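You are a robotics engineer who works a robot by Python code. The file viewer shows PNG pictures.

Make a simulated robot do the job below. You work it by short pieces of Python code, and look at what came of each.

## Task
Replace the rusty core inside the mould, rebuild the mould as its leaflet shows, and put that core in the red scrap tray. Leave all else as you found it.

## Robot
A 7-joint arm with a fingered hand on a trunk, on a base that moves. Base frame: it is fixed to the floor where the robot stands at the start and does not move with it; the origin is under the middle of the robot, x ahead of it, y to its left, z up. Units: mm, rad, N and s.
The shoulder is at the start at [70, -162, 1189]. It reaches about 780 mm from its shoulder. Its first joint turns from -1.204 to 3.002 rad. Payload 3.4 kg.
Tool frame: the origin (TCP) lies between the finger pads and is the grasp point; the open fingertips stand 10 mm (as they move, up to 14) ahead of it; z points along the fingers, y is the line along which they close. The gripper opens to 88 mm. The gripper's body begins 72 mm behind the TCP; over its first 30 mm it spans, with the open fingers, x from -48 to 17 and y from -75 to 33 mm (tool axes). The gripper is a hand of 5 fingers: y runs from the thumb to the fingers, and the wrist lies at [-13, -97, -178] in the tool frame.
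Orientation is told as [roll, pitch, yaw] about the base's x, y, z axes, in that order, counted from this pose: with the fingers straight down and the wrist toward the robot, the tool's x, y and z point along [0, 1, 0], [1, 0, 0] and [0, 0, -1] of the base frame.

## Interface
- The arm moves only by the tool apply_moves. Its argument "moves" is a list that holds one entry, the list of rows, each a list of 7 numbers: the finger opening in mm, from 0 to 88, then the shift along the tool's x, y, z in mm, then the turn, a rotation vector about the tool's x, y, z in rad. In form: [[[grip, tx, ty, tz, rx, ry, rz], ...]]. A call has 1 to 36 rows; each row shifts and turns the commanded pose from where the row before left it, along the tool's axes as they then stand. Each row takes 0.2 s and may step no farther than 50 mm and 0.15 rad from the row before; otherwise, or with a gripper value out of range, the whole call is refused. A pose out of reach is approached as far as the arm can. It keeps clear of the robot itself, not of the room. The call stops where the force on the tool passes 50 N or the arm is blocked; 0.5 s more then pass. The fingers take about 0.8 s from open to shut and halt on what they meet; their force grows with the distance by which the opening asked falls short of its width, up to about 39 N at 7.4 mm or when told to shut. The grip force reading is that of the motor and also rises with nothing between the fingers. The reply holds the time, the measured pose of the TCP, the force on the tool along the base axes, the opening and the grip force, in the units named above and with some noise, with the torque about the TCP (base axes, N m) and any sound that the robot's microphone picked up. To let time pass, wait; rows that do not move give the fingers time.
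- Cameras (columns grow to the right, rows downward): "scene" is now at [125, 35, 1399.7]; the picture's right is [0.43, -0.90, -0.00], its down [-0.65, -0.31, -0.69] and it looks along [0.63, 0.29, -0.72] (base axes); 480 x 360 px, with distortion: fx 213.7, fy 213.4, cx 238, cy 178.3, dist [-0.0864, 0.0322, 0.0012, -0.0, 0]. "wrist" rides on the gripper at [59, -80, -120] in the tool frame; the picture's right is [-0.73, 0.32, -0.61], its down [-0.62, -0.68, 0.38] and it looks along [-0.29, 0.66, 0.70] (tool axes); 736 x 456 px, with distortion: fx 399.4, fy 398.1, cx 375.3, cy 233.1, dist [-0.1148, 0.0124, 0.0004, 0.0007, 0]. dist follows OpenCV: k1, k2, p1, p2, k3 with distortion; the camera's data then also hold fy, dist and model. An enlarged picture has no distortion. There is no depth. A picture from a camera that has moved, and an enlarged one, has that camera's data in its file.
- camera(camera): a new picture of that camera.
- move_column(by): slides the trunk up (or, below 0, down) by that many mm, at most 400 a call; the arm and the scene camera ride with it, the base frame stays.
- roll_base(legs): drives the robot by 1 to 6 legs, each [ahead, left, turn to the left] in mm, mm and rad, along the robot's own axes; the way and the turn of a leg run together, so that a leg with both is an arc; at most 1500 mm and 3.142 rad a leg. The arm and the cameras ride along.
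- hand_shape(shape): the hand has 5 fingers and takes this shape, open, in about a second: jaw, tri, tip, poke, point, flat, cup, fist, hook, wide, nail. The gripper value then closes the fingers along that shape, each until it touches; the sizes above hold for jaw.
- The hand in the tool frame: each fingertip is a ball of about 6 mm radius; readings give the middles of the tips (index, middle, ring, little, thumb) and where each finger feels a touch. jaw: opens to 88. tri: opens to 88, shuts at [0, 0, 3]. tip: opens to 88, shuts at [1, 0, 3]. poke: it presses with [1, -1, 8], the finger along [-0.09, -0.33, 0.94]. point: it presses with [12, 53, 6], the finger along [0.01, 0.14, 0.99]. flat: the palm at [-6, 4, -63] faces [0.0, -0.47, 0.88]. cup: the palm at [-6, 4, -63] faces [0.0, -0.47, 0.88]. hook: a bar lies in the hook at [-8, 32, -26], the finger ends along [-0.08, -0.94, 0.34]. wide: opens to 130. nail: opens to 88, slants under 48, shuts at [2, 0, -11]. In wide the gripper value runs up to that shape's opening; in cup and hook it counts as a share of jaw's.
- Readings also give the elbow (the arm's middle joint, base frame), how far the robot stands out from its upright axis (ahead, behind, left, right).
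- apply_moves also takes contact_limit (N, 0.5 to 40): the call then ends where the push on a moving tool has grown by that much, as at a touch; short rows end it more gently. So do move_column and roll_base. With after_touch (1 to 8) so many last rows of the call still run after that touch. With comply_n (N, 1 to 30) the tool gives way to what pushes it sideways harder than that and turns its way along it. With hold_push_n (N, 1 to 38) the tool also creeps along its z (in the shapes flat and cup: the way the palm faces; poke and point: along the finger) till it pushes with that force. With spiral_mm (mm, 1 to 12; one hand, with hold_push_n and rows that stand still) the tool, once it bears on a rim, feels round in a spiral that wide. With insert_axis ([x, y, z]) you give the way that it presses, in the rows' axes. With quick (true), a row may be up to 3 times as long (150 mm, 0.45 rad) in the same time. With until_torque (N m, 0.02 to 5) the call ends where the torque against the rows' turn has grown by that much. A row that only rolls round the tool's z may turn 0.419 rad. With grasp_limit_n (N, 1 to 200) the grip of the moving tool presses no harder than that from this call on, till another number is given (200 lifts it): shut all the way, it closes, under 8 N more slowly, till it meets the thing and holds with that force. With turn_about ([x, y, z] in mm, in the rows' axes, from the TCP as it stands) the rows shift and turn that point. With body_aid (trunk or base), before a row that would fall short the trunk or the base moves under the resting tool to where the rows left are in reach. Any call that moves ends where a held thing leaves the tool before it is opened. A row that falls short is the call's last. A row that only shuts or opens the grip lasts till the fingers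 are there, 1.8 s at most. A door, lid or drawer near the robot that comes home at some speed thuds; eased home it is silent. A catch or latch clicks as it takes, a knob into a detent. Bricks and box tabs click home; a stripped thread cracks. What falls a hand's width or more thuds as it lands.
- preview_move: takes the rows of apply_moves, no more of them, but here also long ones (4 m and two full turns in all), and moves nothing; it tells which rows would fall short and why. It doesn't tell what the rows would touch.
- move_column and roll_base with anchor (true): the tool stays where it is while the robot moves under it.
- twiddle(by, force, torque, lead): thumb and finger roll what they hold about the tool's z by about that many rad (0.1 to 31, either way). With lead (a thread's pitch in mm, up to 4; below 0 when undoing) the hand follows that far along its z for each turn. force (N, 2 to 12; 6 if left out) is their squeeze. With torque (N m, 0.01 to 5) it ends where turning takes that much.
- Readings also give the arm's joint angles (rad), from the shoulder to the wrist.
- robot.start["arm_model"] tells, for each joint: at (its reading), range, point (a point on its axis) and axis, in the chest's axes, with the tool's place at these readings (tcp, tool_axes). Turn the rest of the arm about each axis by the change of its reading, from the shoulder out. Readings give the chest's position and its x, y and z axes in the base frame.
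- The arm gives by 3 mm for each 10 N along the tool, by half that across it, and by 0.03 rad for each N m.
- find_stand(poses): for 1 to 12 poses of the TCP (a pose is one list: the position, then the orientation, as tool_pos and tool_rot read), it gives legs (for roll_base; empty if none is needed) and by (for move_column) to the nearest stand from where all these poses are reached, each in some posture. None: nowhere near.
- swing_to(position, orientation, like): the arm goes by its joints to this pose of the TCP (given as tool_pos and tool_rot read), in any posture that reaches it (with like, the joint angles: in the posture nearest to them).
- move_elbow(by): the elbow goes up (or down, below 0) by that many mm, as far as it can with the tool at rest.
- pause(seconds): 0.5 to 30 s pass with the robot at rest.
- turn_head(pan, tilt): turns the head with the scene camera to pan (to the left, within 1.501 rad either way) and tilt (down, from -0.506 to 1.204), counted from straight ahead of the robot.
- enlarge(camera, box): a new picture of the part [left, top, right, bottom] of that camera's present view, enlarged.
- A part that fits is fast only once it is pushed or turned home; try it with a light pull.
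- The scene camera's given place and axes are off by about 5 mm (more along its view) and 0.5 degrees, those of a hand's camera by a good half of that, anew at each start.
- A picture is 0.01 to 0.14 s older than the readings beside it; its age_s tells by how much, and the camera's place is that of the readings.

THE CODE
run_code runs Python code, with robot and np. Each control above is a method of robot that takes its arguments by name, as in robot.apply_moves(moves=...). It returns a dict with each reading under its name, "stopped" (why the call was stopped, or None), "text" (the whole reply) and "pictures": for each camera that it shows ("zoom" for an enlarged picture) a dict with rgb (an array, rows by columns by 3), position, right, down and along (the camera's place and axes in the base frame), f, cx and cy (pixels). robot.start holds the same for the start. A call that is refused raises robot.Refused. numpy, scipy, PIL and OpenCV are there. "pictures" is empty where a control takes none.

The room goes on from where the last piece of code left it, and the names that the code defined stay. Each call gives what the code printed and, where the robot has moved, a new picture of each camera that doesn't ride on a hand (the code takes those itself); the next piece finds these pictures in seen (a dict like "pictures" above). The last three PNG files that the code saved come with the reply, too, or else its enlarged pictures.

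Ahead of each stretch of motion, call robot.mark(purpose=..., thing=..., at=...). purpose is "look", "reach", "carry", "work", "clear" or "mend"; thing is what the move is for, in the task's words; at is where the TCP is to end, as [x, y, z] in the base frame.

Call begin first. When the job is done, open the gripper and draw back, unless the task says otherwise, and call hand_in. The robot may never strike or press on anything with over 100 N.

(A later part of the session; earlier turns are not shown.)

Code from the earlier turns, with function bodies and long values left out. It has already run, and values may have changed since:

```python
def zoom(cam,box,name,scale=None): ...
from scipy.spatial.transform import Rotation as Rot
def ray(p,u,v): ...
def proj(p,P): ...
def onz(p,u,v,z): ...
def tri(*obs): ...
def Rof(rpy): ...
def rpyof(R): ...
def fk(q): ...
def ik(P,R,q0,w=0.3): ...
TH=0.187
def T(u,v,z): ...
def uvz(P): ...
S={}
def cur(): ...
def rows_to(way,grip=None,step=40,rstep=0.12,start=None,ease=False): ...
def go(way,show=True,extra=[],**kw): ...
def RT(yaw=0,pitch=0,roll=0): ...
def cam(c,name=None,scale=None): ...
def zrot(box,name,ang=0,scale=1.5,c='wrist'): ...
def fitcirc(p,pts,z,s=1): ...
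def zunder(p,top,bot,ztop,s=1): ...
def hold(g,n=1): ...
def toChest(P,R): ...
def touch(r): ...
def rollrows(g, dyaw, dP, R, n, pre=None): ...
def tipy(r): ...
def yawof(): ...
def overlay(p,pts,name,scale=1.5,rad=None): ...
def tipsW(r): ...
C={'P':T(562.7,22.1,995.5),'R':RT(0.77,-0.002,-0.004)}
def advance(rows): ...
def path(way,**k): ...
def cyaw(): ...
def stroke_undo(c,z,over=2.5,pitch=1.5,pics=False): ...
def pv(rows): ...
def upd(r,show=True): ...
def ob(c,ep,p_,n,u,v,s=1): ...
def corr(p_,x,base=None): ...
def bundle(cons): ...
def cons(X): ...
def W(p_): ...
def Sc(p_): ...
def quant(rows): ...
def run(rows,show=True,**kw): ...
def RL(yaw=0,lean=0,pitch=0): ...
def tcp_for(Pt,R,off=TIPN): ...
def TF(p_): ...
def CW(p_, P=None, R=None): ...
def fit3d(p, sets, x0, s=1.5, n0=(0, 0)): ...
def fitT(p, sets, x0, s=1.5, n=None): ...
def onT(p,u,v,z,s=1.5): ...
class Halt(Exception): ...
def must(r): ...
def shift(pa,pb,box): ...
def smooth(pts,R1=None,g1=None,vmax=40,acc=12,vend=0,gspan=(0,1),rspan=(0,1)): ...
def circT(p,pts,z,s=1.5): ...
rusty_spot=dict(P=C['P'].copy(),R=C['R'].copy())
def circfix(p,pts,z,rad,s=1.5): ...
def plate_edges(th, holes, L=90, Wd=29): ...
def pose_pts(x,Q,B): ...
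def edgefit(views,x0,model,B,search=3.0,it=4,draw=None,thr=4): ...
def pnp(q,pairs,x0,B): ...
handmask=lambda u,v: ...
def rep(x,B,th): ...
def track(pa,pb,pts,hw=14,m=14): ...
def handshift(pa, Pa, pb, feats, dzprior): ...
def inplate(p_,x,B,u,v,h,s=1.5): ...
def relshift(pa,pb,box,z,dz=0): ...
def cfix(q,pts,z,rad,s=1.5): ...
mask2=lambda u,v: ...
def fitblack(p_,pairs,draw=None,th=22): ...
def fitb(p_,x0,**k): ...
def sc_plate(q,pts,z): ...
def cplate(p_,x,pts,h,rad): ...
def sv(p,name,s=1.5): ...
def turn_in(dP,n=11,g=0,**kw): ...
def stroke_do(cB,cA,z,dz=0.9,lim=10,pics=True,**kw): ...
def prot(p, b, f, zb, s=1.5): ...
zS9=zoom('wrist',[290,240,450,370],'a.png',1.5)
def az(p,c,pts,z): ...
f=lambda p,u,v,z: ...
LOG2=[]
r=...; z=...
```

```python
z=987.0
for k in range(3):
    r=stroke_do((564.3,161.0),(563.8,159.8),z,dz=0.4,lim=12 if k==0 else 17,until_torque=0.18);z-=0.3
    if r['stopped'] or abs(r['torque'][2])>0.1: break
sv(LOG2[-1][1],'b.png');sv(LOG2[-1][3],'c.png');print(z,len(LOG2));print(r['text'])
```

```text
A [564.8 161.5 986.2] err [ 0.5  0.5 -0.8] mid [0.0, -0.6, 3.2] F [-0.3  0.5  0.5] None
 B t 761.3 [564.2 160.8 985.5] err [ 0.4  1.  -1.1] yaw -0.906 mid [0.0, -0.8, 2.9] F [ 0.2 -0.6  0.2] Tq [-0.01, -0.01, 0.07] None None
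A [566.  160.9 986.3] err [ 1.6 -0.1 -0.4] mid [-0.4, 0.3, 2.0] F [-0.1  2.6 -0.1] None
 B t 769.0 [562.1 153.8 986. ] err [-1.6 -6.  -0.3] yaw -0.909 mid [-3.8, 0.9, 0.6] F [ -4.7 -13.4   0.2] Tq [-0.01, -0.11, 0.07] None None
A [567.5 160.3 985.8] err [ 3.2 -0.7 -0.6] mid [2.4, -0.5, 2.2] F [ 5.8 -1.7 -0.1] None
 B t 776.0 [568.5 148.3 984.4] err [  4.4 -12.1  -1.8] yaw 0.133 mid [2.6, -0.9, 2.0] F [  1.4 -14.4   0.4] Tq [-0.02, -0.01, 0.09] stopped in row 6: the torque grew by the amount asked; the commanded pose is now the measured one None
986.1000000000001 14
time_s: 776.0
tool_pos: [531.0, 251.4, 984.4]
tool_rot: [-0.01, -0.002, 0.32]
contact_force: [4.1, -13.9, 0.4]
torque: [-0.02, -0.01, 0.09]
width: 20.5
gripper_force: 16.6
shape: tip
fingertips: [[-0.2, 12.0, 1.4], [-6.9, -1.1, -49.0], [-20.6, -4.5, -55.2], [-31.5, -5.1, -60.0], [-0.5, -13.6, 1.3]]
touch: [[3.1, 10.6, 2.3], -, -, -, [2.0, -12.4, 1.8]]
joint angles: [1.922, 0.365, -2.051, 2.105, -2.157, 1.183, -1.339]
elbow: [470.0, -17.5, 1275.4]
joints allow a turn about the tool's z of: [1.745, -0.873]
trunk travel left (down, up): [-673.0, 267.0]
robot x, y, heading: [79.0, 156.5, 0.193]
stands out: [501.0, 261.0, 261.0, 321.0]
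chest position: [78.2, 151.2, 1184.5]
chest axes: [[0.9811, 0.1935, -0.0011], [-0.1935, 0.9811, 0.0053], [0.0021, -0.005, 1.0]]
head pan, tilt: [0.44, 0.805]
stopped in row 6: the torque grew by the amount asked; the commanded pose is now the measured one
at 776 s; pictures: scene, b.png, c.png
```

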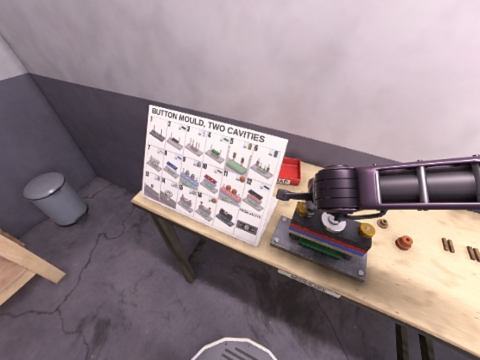

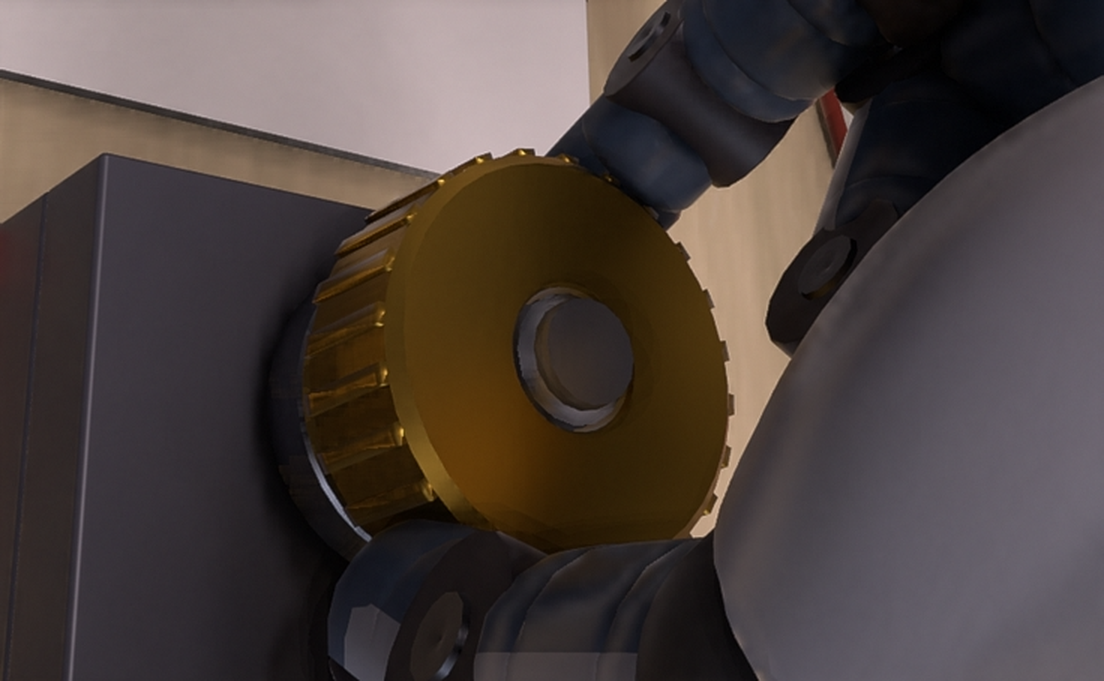

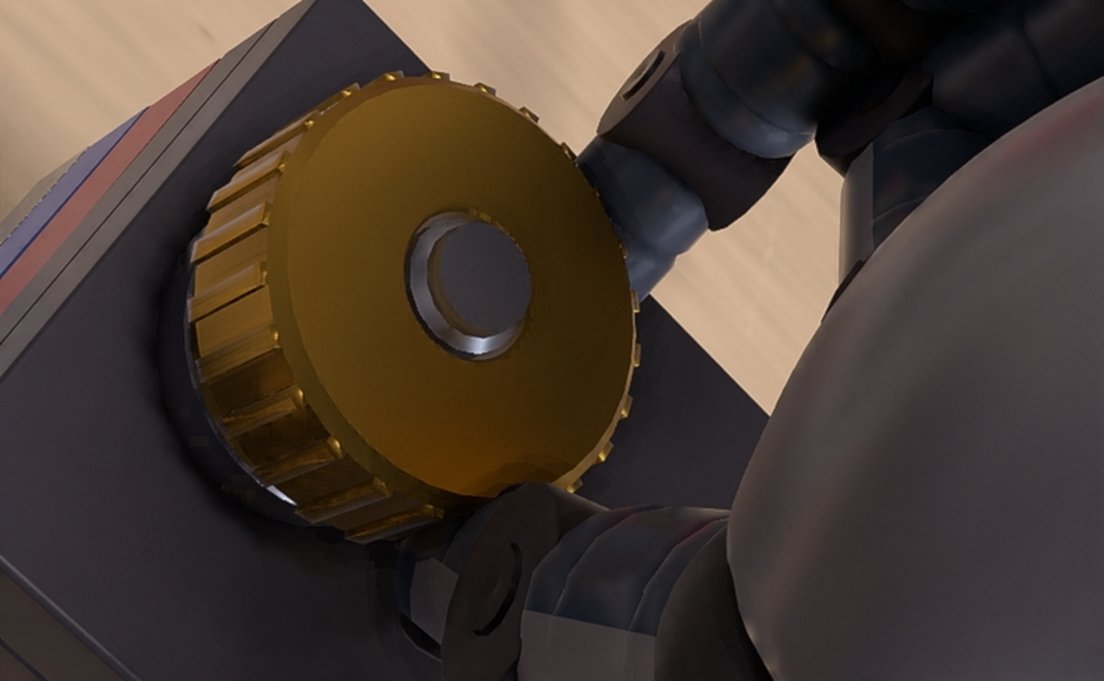

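```python
C['P']=np.array(r['tool_pos'],float);C['R']=RT(r['tool_rot'][2]-TH)
robot.mark(purpose='clear',thing='left knurled nut',at=(C['P']+[0,0,25]).tolist())
r=run(hold(44,2));must(r)
zU8=zoom('wrist',[270,230,430,360],'a.png',1.5)
print('prot',prot(LOG2[-1][1],(574,358),(591,352),-4),prot(LOG2[-1][3],(468,285),(486,278),-5))
sv(LOG2[-2][1],'b.png');sv(LOG2[-2][3],'c.png')
```

```text
t 778.0 | uvz [569.17 151.42 983.9 ] rot [-0.01, -0.002, 0.133] F [-0.46  0.8   0.1 ] Tq [0.03 0.   0.05] w 43.9 gf 0.0
   > mean force: [0.64, -3.67, 0.32]
   err [ 0.69  3.13 -0.5 ] [-0.009, -0.005, -0.0]
prot (np.float64(2.0), np.float64(0.07)) (np.float64(2.15), np.float64(0.11))
at 778 s; pictures: scene, a.png, b.png, c.png
```

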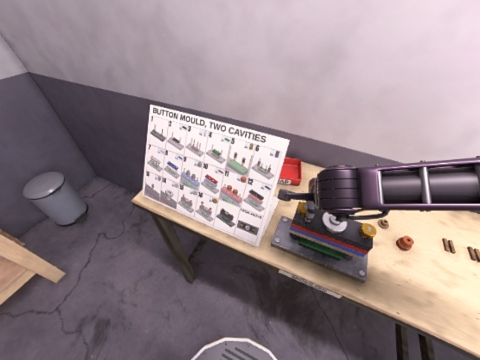

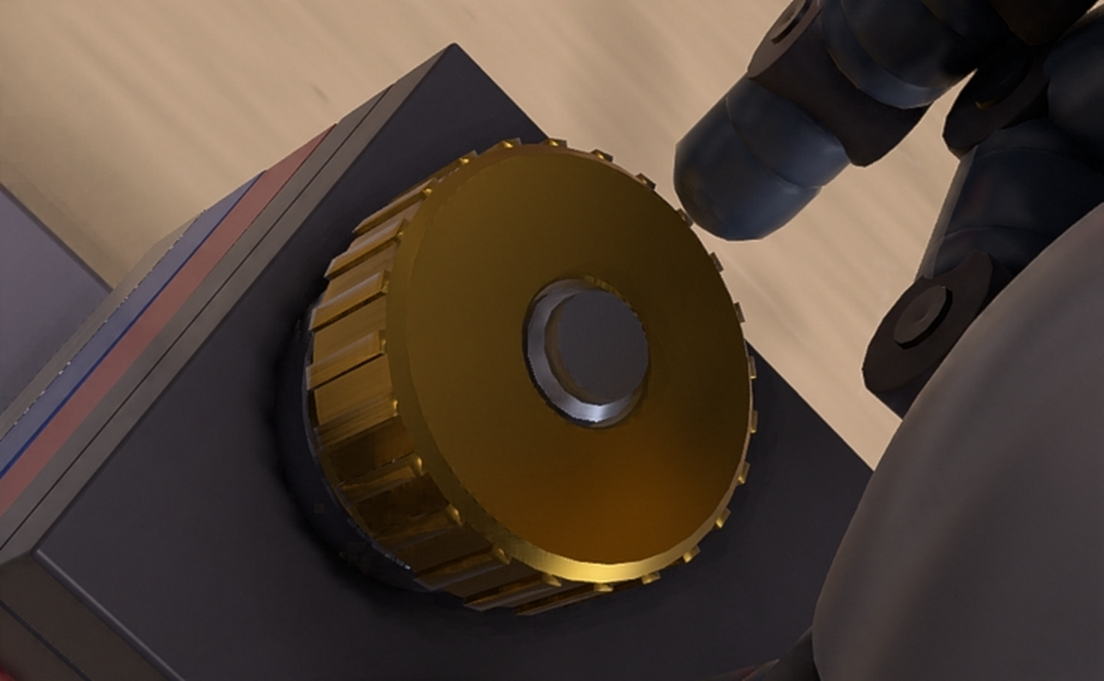

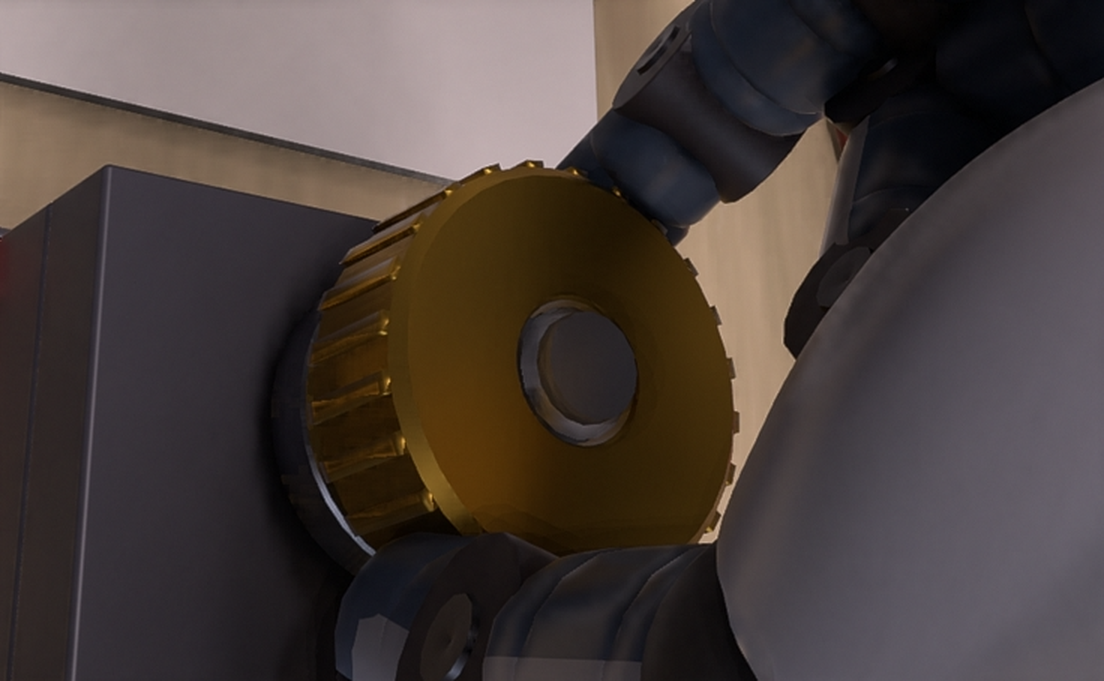

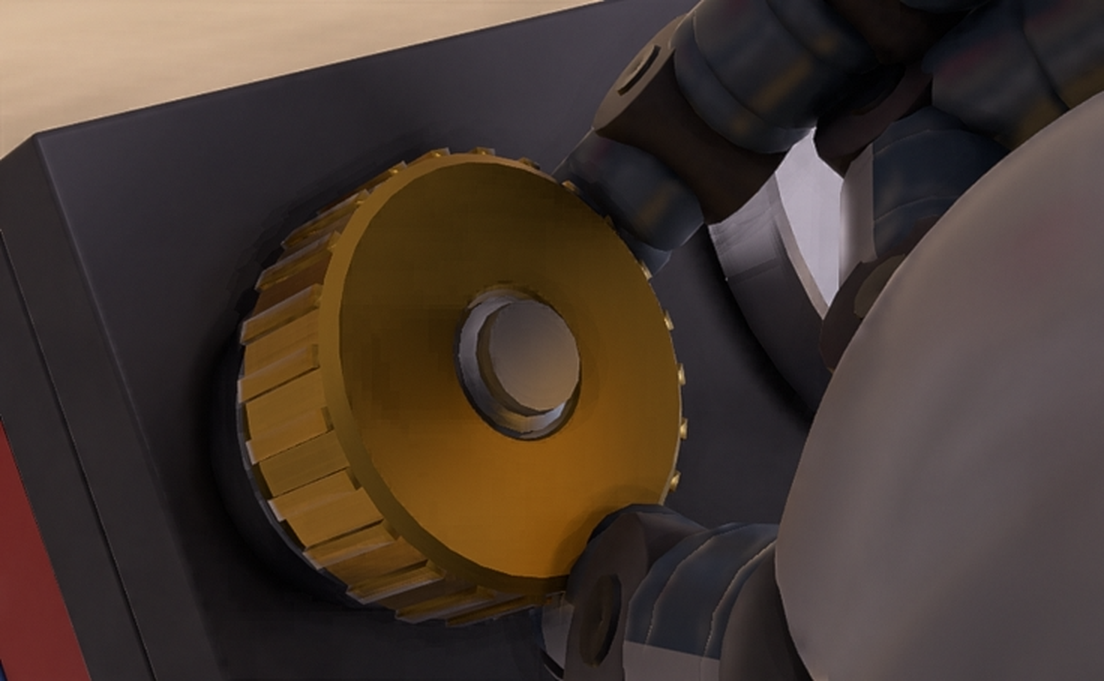

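```python
print('right prot',prot(zS9,(524,317),(541,310),-4),'left',prot(zU8,(586,352),(603,345),-5))
print(az(LOG2[-2][3],(519,362),[(645,270),(668,321),(681,375),(683,429),(675,481)],989.5),az(LOG2[-1][1],(574,358),[(683,251),(709,299),(725,351),(731,404),(728,457),(380,317),(383,375),(399,433)],989.5),az(zU8,(586,352),[(716,262),(739,313),(751,367),(753,421),(744,474),(723,519),(691,555),(652,578),(603,586)],989.5))
C['P']=np.array(r['tool_pos'],float);C['R']=RT(r['tool_rot'][2]-TH)
pw=robot.camera(camera='wrist')['pictures']['wrist'];sv(pw,'a.png',1.5)
z1=zoom('scene',[240,120,340,215],'b.png',2)
z2=zoom('scene',[370,205,440,265],'c.png',2)
for yaw in (0.3,0.6,0.9):
    for p_ in ((810,255),(805,287)):
        st=robot.find_stand(poses=[T(p_[0],p_[1],872).tolist()+[0,0,TH+yaw]])
        print(yaw,p_,st['text'] if isinstance(st,dict) else st)
```

```text
right prot (np.float64(2.05), np.float64(0.04)) left (np.float64(2.05), np.float64(0.06))
(array([565.3, 160.9]), array([-1.39, -1.65, -1.91, -2.17, -2.43]), -0.077) (array([567.4, 161.7]), array([ 0.72,  0.45,  0.19, -0.07, -0.33,  3.09, -2.94, -2.69]), -0.067) (array([567. , 160.5]), array([-0.34, -0.6 , -0.86, -1.12, -1.39, -1.64, -1.91, -2.16, -2.42]), -0.072)
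0.3 (810, 255) legs: [[150.0, 75.0, 0.0]]
by: 0.0
0.3 (805, 287) legs: [[150.0, 75.0, 0.0]]
by: 0.0
0.6 (810, 255) legs: [[150.0, 75.0, 0.0]]
by: 0.0
0.6 (805, 287) legs: [[150.0, 75.0, 0.0]]
by: 0.0
0.9 (810, 255) legs: [[150.0, 150.0, 0.0]]
by: 0.0
0.9 (805, 287) legs: [[150.0, 150.0, 0.0]]
by: 0.0
at 778 s; pictures: scene, a.png, b.png, c.png
```

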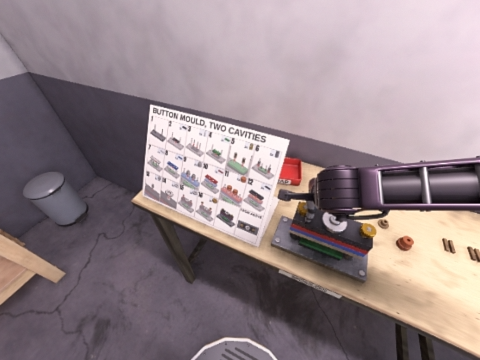

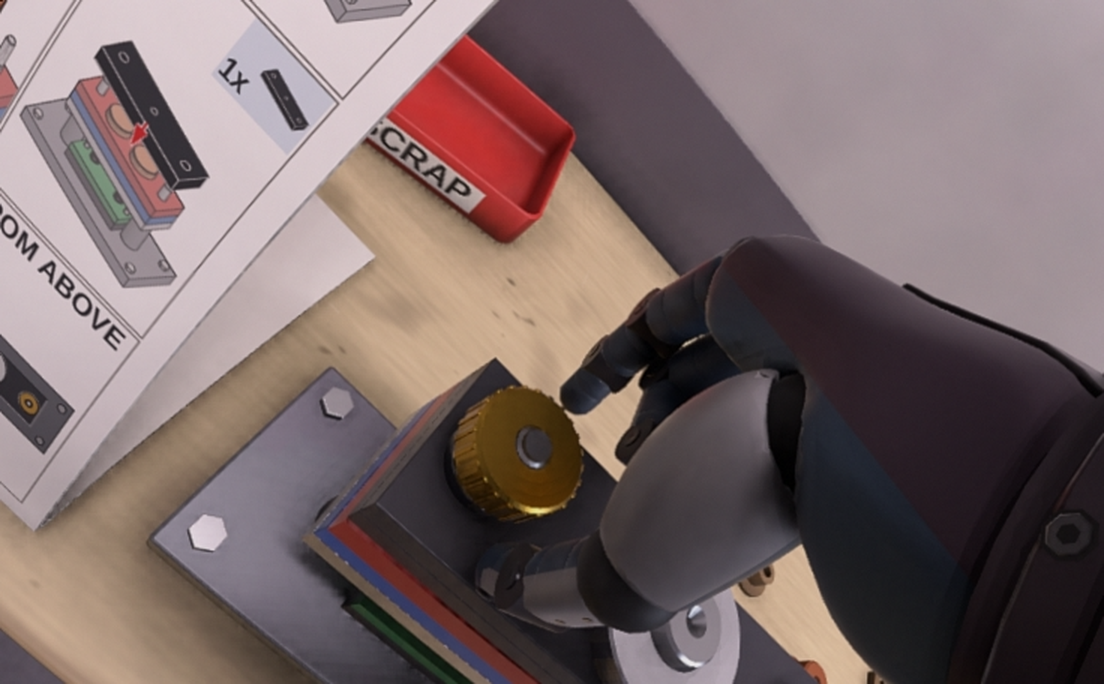

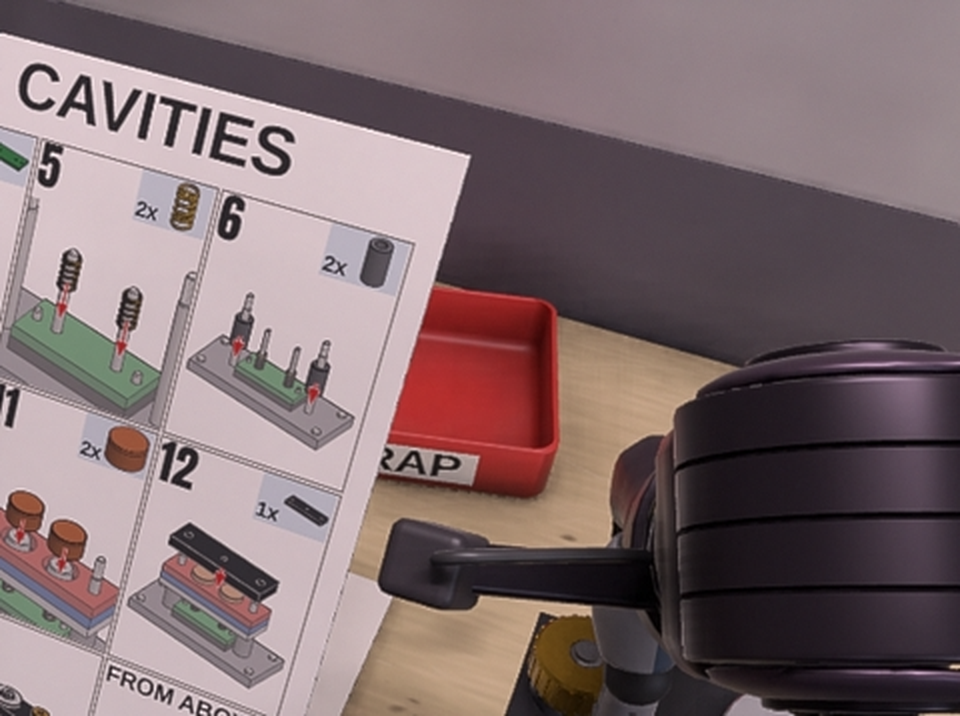

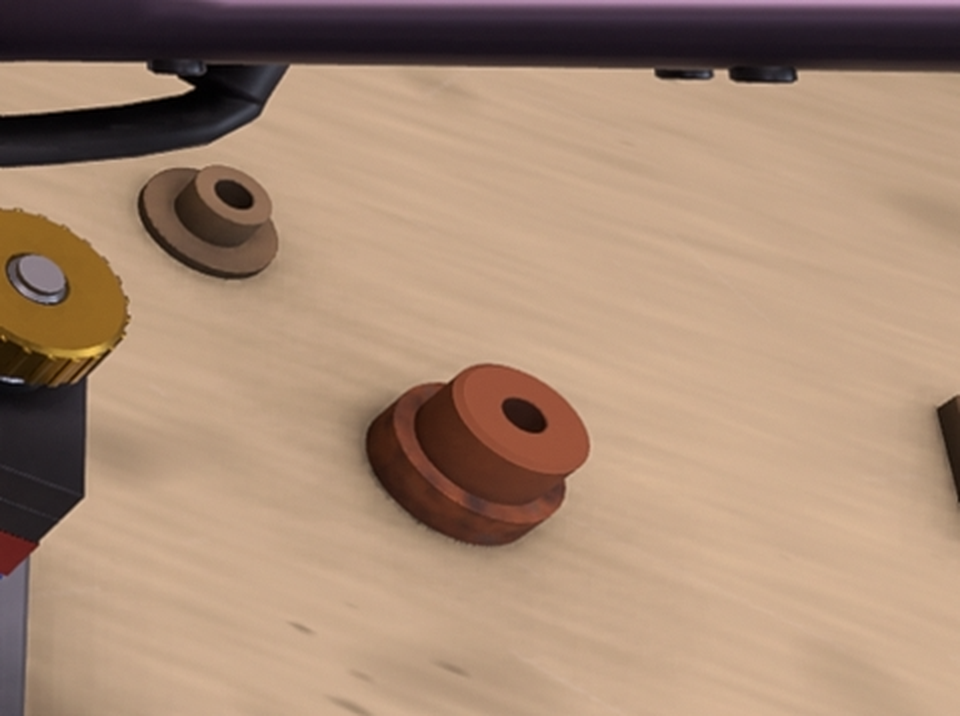

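```python
am=robot.start['arm_model'];print(am)
def prev(P,R):
    rv=Rot.from_matrix(C['R'].T@R).as_rotvec();d=C['R'].T@(P-C['P'])
    return robot.preview_move(moves=[[[44]+[float(x) for x in d]+[float(x) for x in rv]]])['text']
for yaw,lean in ((0.4,0),(0.4,0.2),(0.4,0.35),(0.4,0.5)):
    print(yaw,lean,uvz(RL(yaw,lean)[:,2]),prev(T(808,245,873),RL(yaw,lean)))
```

```text
{'at': [2.62655, -0.23178, -1.45927, 2.02144, -1.20428, 1.40988, -0.8957], 'range': [[-1.15192, 2.96706], [-0.40143, 2.56563], [-2.56563, 2.56563], [0.03491, 2.51327], [-2.86234, 2.86234], [-1.41372, 1.41372], [-3.00197, 3.00197]], 'point': [[70.0, -94.9, 0.0], [70.0, -161.4, 0.0], [114.4, -140.1, 78.5], [212.1, -62.8, 257.6], [188.7, 19.5, 235.9], [118.2, 156.2, 147.4], [151.2, 156.3, 103.4]], 'axis': [[0.0, -1.0, 0.0002], [0.8702, -0.0001, -0.4926], [0.4794, 0.2299, 0.8469], [-0.8523, -0.1082, 0.5118], [-0.3972, 0.7705, -0.4986], [-0.6232, -0.6253, -0.4698], [0.6014, 0.0009, -0.799]], 'slides': [False, False, False, False, False, False, False], 'tcp': [214.9, 169.0, -30.5], 'tool_axes': [[-0.0009, 1.0, 0.0004], [1.0, 0.0009, -0.0005], [-0.0005, 0.0004, -1.0]]}
0.4 0 [ 0.  0. -1.] would fall short: row 1 (row 1: the arm is stretched; short by 31.0 mm and 0.035 rad; no clear posture reaches the last pose from here; it does with the base 100.0 mm ahead and 0.0 to the left; with body_aid the robot looks for a place from which the rows are in reach)
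fingertips at the last pose, as now bent (base frame): [[768.0, 411.0, 872.0], [746.0, 388.0, 915.0], [751.0, 375.0, 923.0], [756.0, 367.0, 928.0], [721.0, 379.0, 873.0]]
0.4 0.2 [-0.08  0.18 -0.98] would fall short: row 1 (row 1: joint 7 at its end (1 is at the shoulder); short by 33.0 mm and 0.035 rad; no clear posture reaches the last pose from here; it does with the base 100.0 mm ahead and 0.0 to the left; with body_aid the robot looks for a place from which the rows are in reach)
fingertips at the last pose, as now bent (base frame): [[768.0, 411.0, 872.0], [751.0, 381.0, 913.0], [756.0, 367.0, 918.0], [761.0, 358.0, 921.0], [721.0, 379.0, 873.0]]
0.4 0.35 [-0.13  0.32 -0.94] would fall short: row 1 (row 1: joint 7 at its end (1 is at the shoulder); short by 38.0 mm and 0.052 rad; no clear posture reaches the last pose from here; it does with the base 100.0 mm ahead and 0.0 to the left; with body_aid the robot looks for a place from which the rows are in reach)
fingertips at the last pose, as now bent (base frame): [[768.0, 411.0, 873.0], [754.0, 377.0, 911.0], [760.0, 362.0, 913.0], [765.0, 353.0, 914.0], [721.0, 379.0, 873.0]]
0.4 0.5 [-0.19  0.44 -0.88] would fall short: row 1 (row 1: joint 7 at its end (1 is at the shoulder); short by 46.0 mm and 0.087 rad; no clear posture reaches the last pose from here; it does with the base 100.0 mm ahead and 0.0 to the left; with body_aid the robot looks for a place from which the rows are in reach)
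fingertips at the last pose, as now bent (base frame): [[768.0, 412.0, 873.0], [756.0, 373.0, 907.0], [763.0, 358.0, 907.0], [768.0, 349.0, 907.0], [721.0, 380.0, 874.0]]
at 778 s; pictures: scene
```

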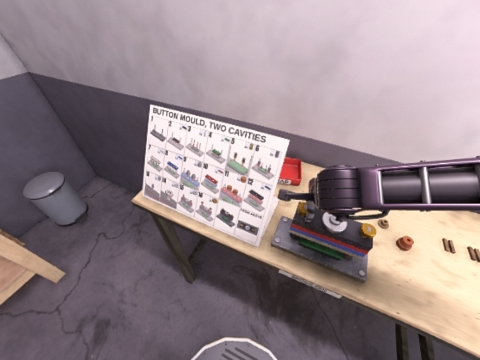

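```python
PR=uvz(rusty_spot['P']);print(PR)
robot.mark(purpose='reach',thing='rusty core',at=rusty_spot['P'].tolist())
P0=uvz(C['P'])
rows=smooth([T(P0[0],P0[1],1000),T(580,140,1022),T(630,60,1022),T(664,-80,980),T(PR[0],PR[1],912)],R1=RT(0.15),vmax=45,acc=10)
print(len(rows))
assert pv(rows)
r=run(rows);must(r)
r=robot.hand_shape(shape='tri');upd(r);S['gcmd']=88
zV0=zoom('wrist',[230,220,450,400],'a.png',1.5)
zV0s=zoom('scene',[280,190,390,285],'b.png',2)
```

```text
[ 672.   -138.    868.31]
13
every row is in reach
t 781.9 | uvz [ 670.39 -134.99  915.7 ] rot [-0.007, -0.007, 0.155] F [ 0.31  0.55 -0.2 ] Tq [-0.01  0.03 -0.01] w 43.9 gf 0.1
   err [-1.62  2.98  3.7 ] [-0.004, -0.009, 0.005]
t 782.8 | uvz [ 670.99 -133.98  917.3 ] rot [-0.007, -0.007, 0.155] F [-0.44  0.39  0.1 ] Tq [ 0.02  0.03 -0.01] w 80.9 gf 0.1
at 783 s; pictures: scene, a.png, b.png
```

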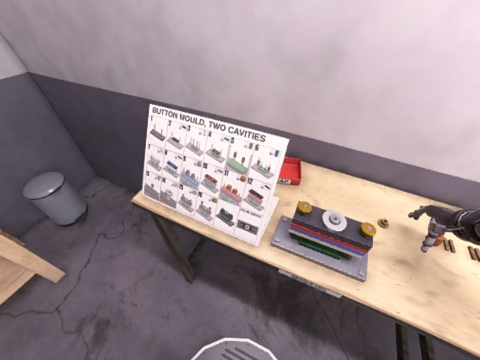

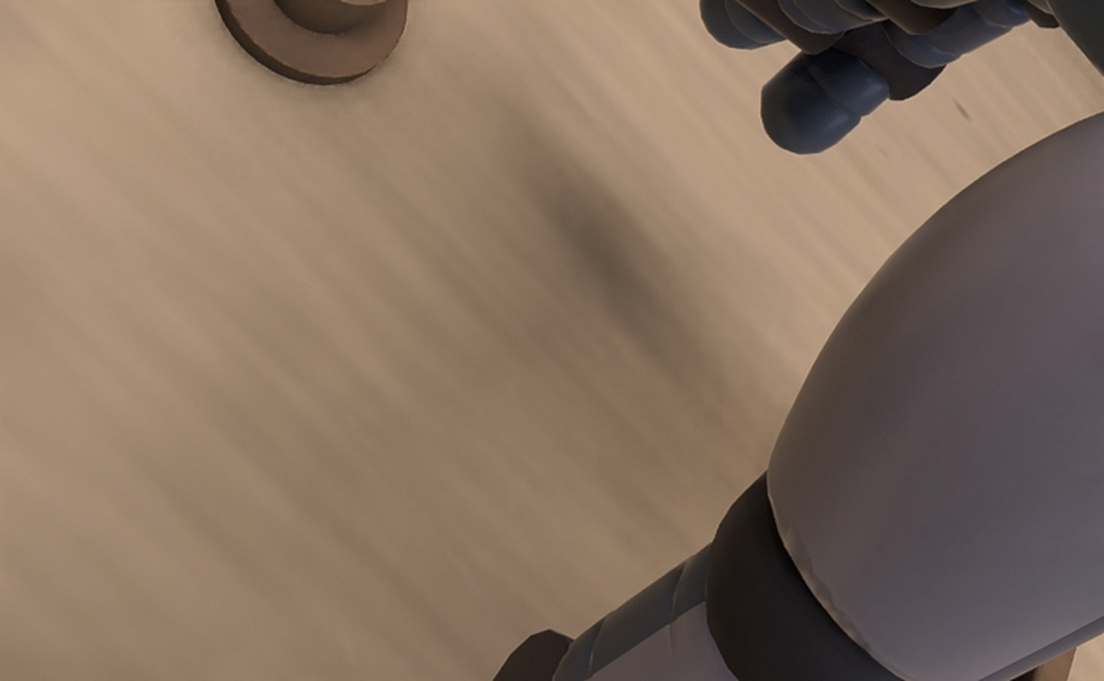

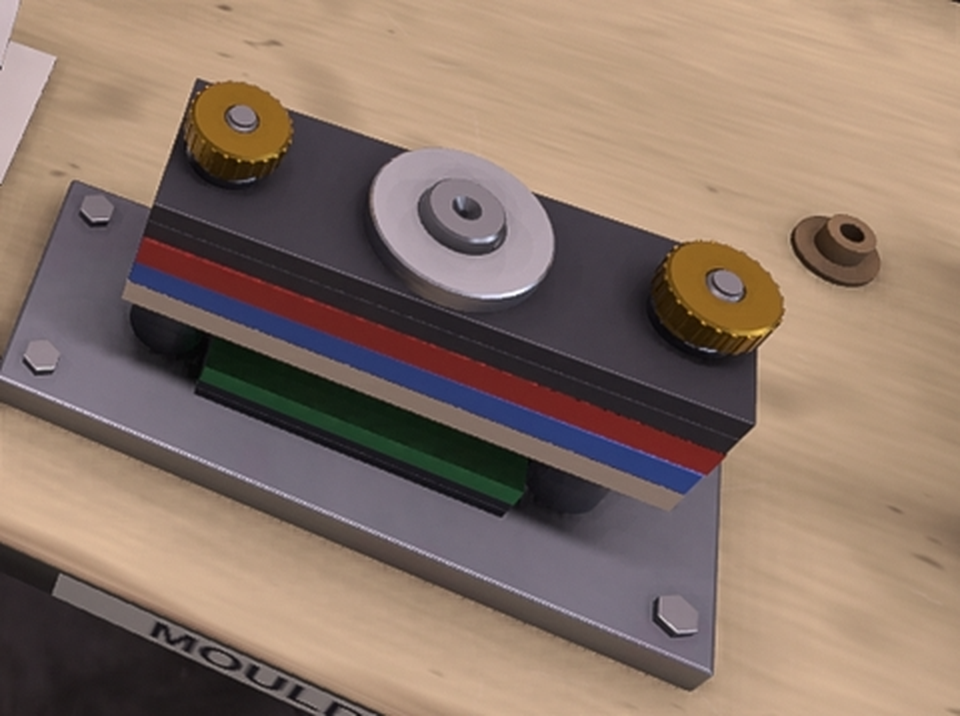

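```python
print(r['text'])
zW1=zoom('scene',[390,195,480,275],'a.png',2)
pw=robot.camera(camera='wrist')['pictures']['wrist'];sv(pw,'b.png',1.5)
q=Sc(z2);print(uvz(onz(q,523/2,415/2,870)))
```

```text
time_s: 782.8
tool_pos: [684.2, -6.9, 917.3]
tool_rot: [-0.007, -0.007, 0.342]
contact_force: [-0.5, 0.3, 0.1]
torque: [0.01, 0.03, -0.01]
width: 80.9
gripper_force: 0.1
shape: tri
fingertips: [[7.9, 48.6, 2.3], [-8.3, 45.5, 4.1], [-21.3, -6.6, -46.8], [-29.8, -7.4, -52.3], [-0.1, -48.9, 0.4]]
joint angles: [1.77, 0.998, -2.178, 1.641, -1.99, 0.585, -2.354]
elbow: [406.0, -192.9, 1203.8]
trunk travel left (down, up): [-672.0, 268.0]
robot x, y, heading: [79.1, 156.6, 0.193]
stands out: [629.0, 261.0, 261.0, 484.0]
chest position: [77.9, 154.3, 1184.2]
chest axes: [[0.9811, 0.1937, -0.0008], [-0.1937, 0.9811, 0.002], [0.0012, -0.0019, 1.0]]
head pan, tilt: [0.44, 0.805]
[ 675.87 -134.91  870.  ]
at 783 s; pictures: a.png, b.png
```

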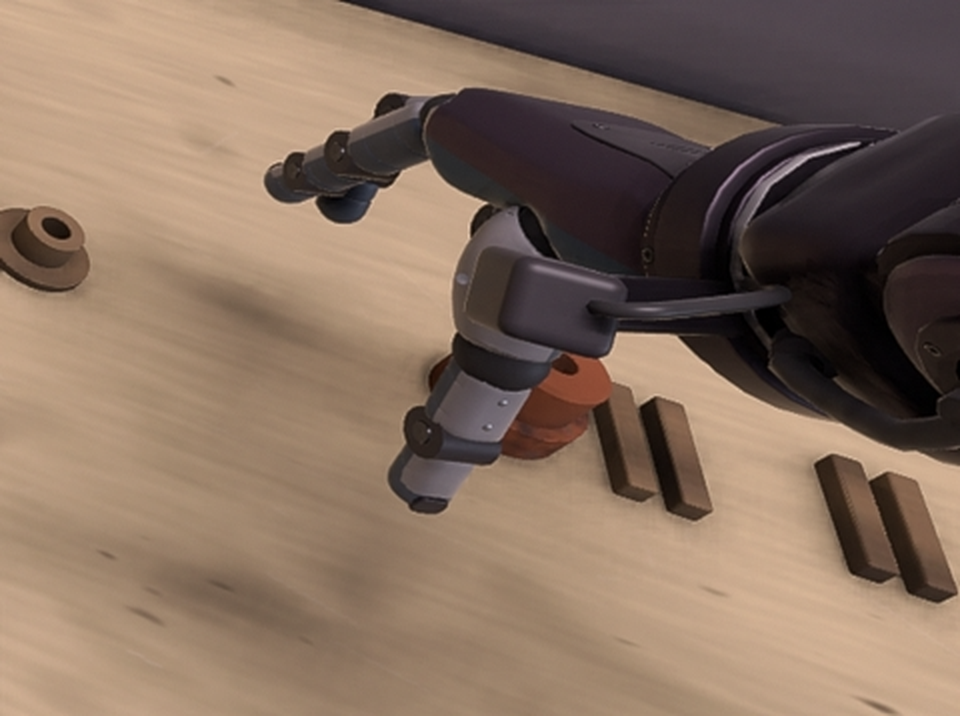

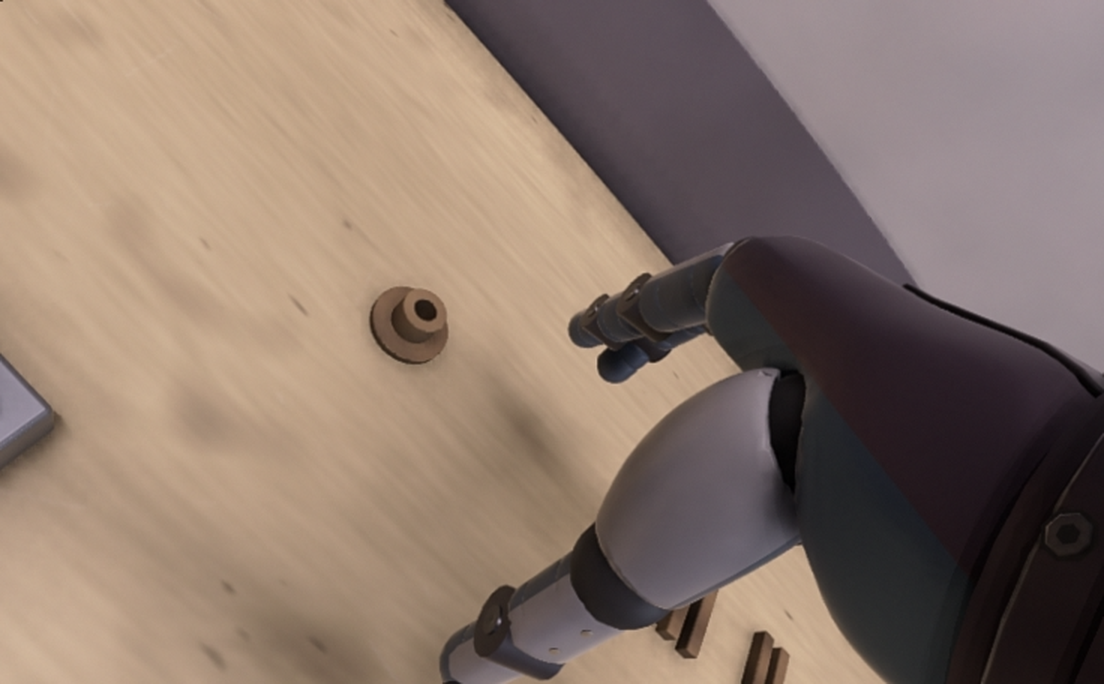

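```python
zW2=zoom('scene',[425,222,465,257],'a.png',2)
q=Sc(zW1)
f=lambda q,u,v,z,s=2:np.round(uvz(onz(q,(u-(s-1)/2)/s,(v-(s-1)/2)/s,z)),1)
print('bore',f(q,562,365,870))
print(cfix(q,[(570,352),(598,365),(611,388),(603,402),(580,405),(555,398),(538,388)],870,14,2))
print('flange',cfix(q,[(430,380),(435,365),(515,456),(545,458),(570,445)],842,18,2))
for n,pts in (('bar1',[(604,388),(628,385),(654,489),(628,487)]),('bar2',[(655,398),(683,403),(712,510),(684,507)]),('bar3',[(830,455),(860,461),(896,574),(866,568)])):
    print(n,[f(q,u,v,850).tolist() for u,v in pts])
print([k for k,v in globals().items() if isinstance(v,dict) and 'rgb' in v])
```

```text
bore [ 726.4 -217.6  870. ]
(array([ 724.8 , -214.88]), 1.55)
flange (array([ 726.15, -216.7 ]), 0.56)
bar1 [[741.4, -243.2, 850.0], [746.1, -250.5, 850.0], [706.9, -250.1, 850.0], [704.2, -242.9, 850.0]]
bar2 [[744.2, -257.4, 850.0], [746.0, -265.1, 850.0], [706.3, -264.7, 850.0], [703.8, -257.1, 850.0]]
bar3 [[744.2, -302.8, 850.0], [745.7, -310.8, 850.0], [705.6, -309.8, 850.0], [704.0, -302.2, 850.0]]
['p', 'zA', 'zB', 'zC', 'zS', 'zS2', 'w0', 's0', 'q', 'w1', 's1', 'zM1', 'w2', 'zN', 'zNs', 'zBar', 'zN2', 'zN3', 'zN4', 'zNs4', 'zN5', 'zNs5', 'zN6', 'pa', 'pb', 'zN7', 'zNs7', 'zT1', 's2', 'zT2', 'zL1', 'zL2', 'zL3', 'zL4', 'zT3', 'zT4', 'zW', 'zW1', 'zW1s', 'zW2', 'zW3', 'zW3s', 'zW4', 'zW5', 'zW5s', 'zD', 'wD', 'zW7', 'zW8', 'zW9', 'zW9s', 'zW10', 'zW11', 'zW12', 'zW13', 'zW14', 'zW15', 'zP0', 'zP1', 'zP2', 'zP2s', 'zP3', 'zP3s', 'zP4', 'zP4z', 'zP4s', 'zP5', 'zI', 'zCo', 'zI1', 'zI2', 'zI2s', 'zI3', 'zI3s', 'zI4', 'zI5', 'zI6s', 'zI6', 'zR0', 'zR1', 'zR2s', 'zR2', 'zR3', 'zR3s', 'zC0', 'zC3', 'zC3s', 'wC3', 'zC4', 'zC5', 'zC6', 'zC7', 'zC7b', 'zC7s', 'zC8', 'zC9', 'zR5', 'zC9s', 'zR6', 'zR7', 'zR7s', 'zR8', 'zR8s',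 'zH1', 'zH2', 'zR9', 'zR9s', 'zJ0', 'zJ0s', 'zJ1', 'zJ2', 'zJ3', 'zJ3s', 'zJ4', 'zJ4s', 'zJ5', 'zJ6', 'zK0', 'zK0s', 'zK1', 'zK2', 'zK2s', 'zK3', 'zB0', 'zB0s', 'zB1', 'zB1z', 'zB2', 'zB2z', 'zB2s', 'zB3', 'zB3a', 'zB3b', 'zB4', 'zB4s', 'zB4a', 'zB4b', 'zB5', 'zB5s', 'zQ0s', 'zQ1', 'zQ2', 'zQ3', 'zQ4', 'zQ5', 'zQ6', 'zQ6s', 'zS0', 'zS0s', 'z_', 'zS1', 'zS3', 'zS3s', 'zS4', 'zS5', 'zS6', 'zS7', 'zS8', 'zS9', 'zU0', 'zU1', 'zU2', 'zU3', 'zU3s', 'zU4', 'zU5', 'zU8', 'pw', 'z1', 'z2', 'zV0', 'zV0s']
at 783 s; pictures: a.png
```

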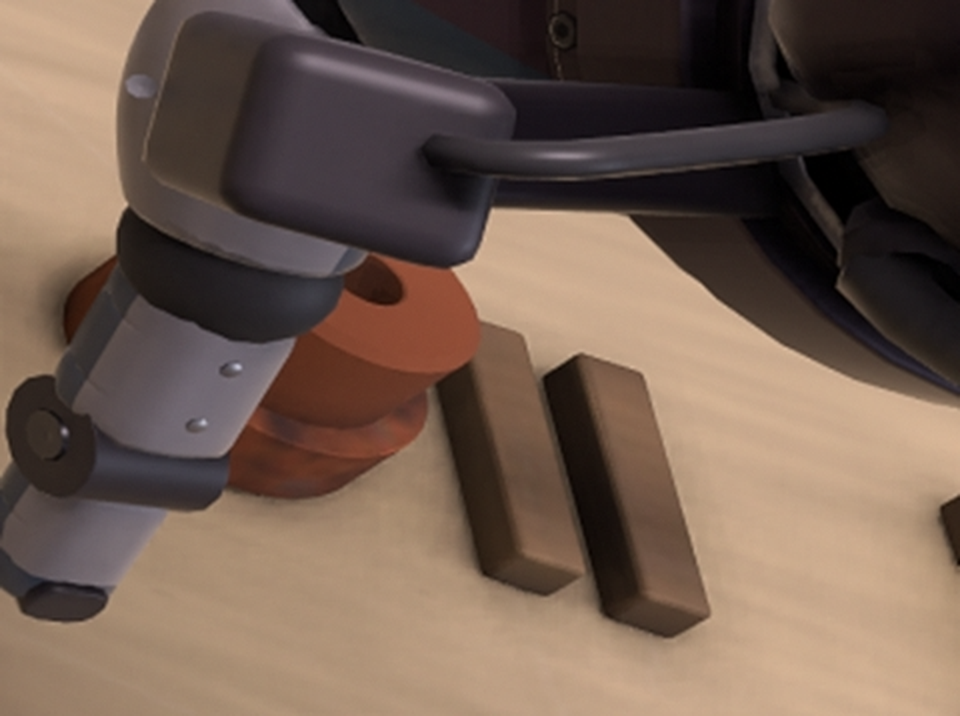

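```python
C['P']=np.array(r['tool_pos'],float);C['R']=RT(0.155)
robot.mark(purpose='reach',thing='rusty core',at=T(722.5,-220,868.3).tolist())
rows=smooth([T(705,-192,915),T(722.5,-220,898)],R1=RT(0.1),g1=50,vmax=30,acc=10)
assert pv(rows)
r=run(rows);must(r)
zV1=zoom('wrist',[230,220,450,400],'a.png',1.5)
zV1s=zoom('scene',[410,210,470,270],'b.png',2)
```

```text
every row is in reach
t 784.6 | uvz [ 722.01 -219.35  897.6 ] rot [-0.004, 0.003, 0.103] F [-0.04 -0.2   0.1 ] Tq [ 0.03 -0.03  0.03] w 44.3 gf 0.0
   err [-0.52  0.66 -0.4 ] [-0.005, 0.002, 0.003]
at 785 s; pictures: scene, a.png, b.png
```

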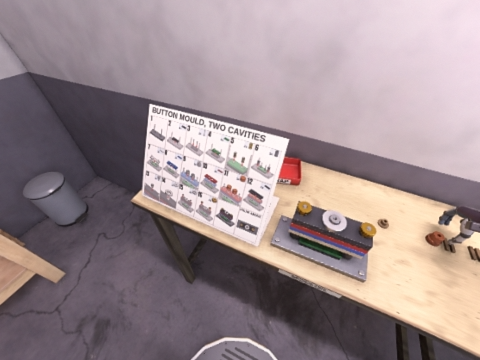

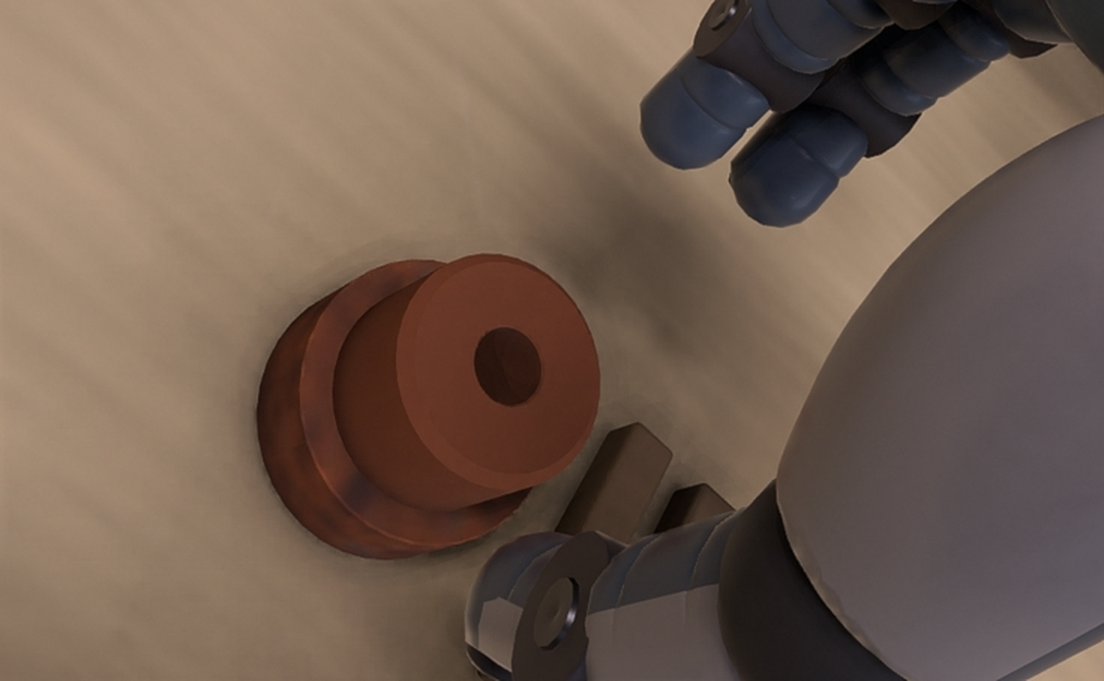

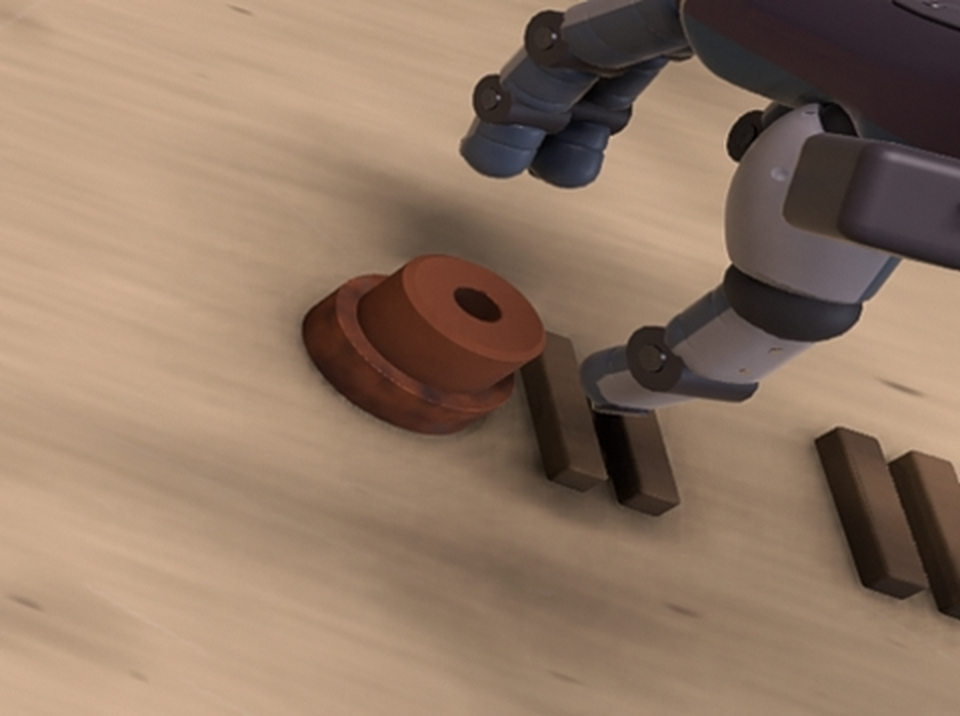

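```python
outer=[(490,254),(435,275),(402,325),(398,380),(420,440),(490,489),(555,475),(592,425),(600,375),(585,315),(545,270)]
for z in (25,27,29,31): print(z,circT(zV1,outer,z),onT(zV1,507,366,z-1))
q=onT(zV1,507,366,897.6-870.5);print(q)
d=np.array([q[0]-0.5,q[1]-0.0,0]);Pn=C['P']+C['R']@d;u_=uvz(Pn);print(u_)
r=run(smooth([T(u_[0],u_[1],884),T(u_[0],u_[1],867.5)],vmax=12,acc=5),contact_limit=4);must(r)
zV2=zoom('wrist',[230,220,450,400],'a.png',1.5)
```

```text
25 (array([4.92, 0.53]), np.float64(27.67)) [ 5.02  0.44 24.  ]
27 (array([4.14, 1.62]), np.float64(28.05)) [ 4.23  1.54 26.  ]
29 (array([3.36, 2.71]), np.float64(28.43)) [ 3.45  2.63 28.  ]
31 (array([2.57, 3.81]), np.float64(28.81)) [ 2.66  3.73 30.  ]
[ 3.8   2.14 27.1 ]
[ 724.32 -216.52  898.  ]
t 786.3 | uvz [ 723.87 -215.94  867.2 ] rot [-0.007, 0.0, 0.102] F [ 0.22 -0.45 -0.6 ] Tq [-0.01 -0.01 -0.01] w 50.2 gf 0.0
   err [-0.41  0.58 -0.3 ] [-0.007, -0.002, 0.002]
at 786 s; pictures: scene, a.png
```

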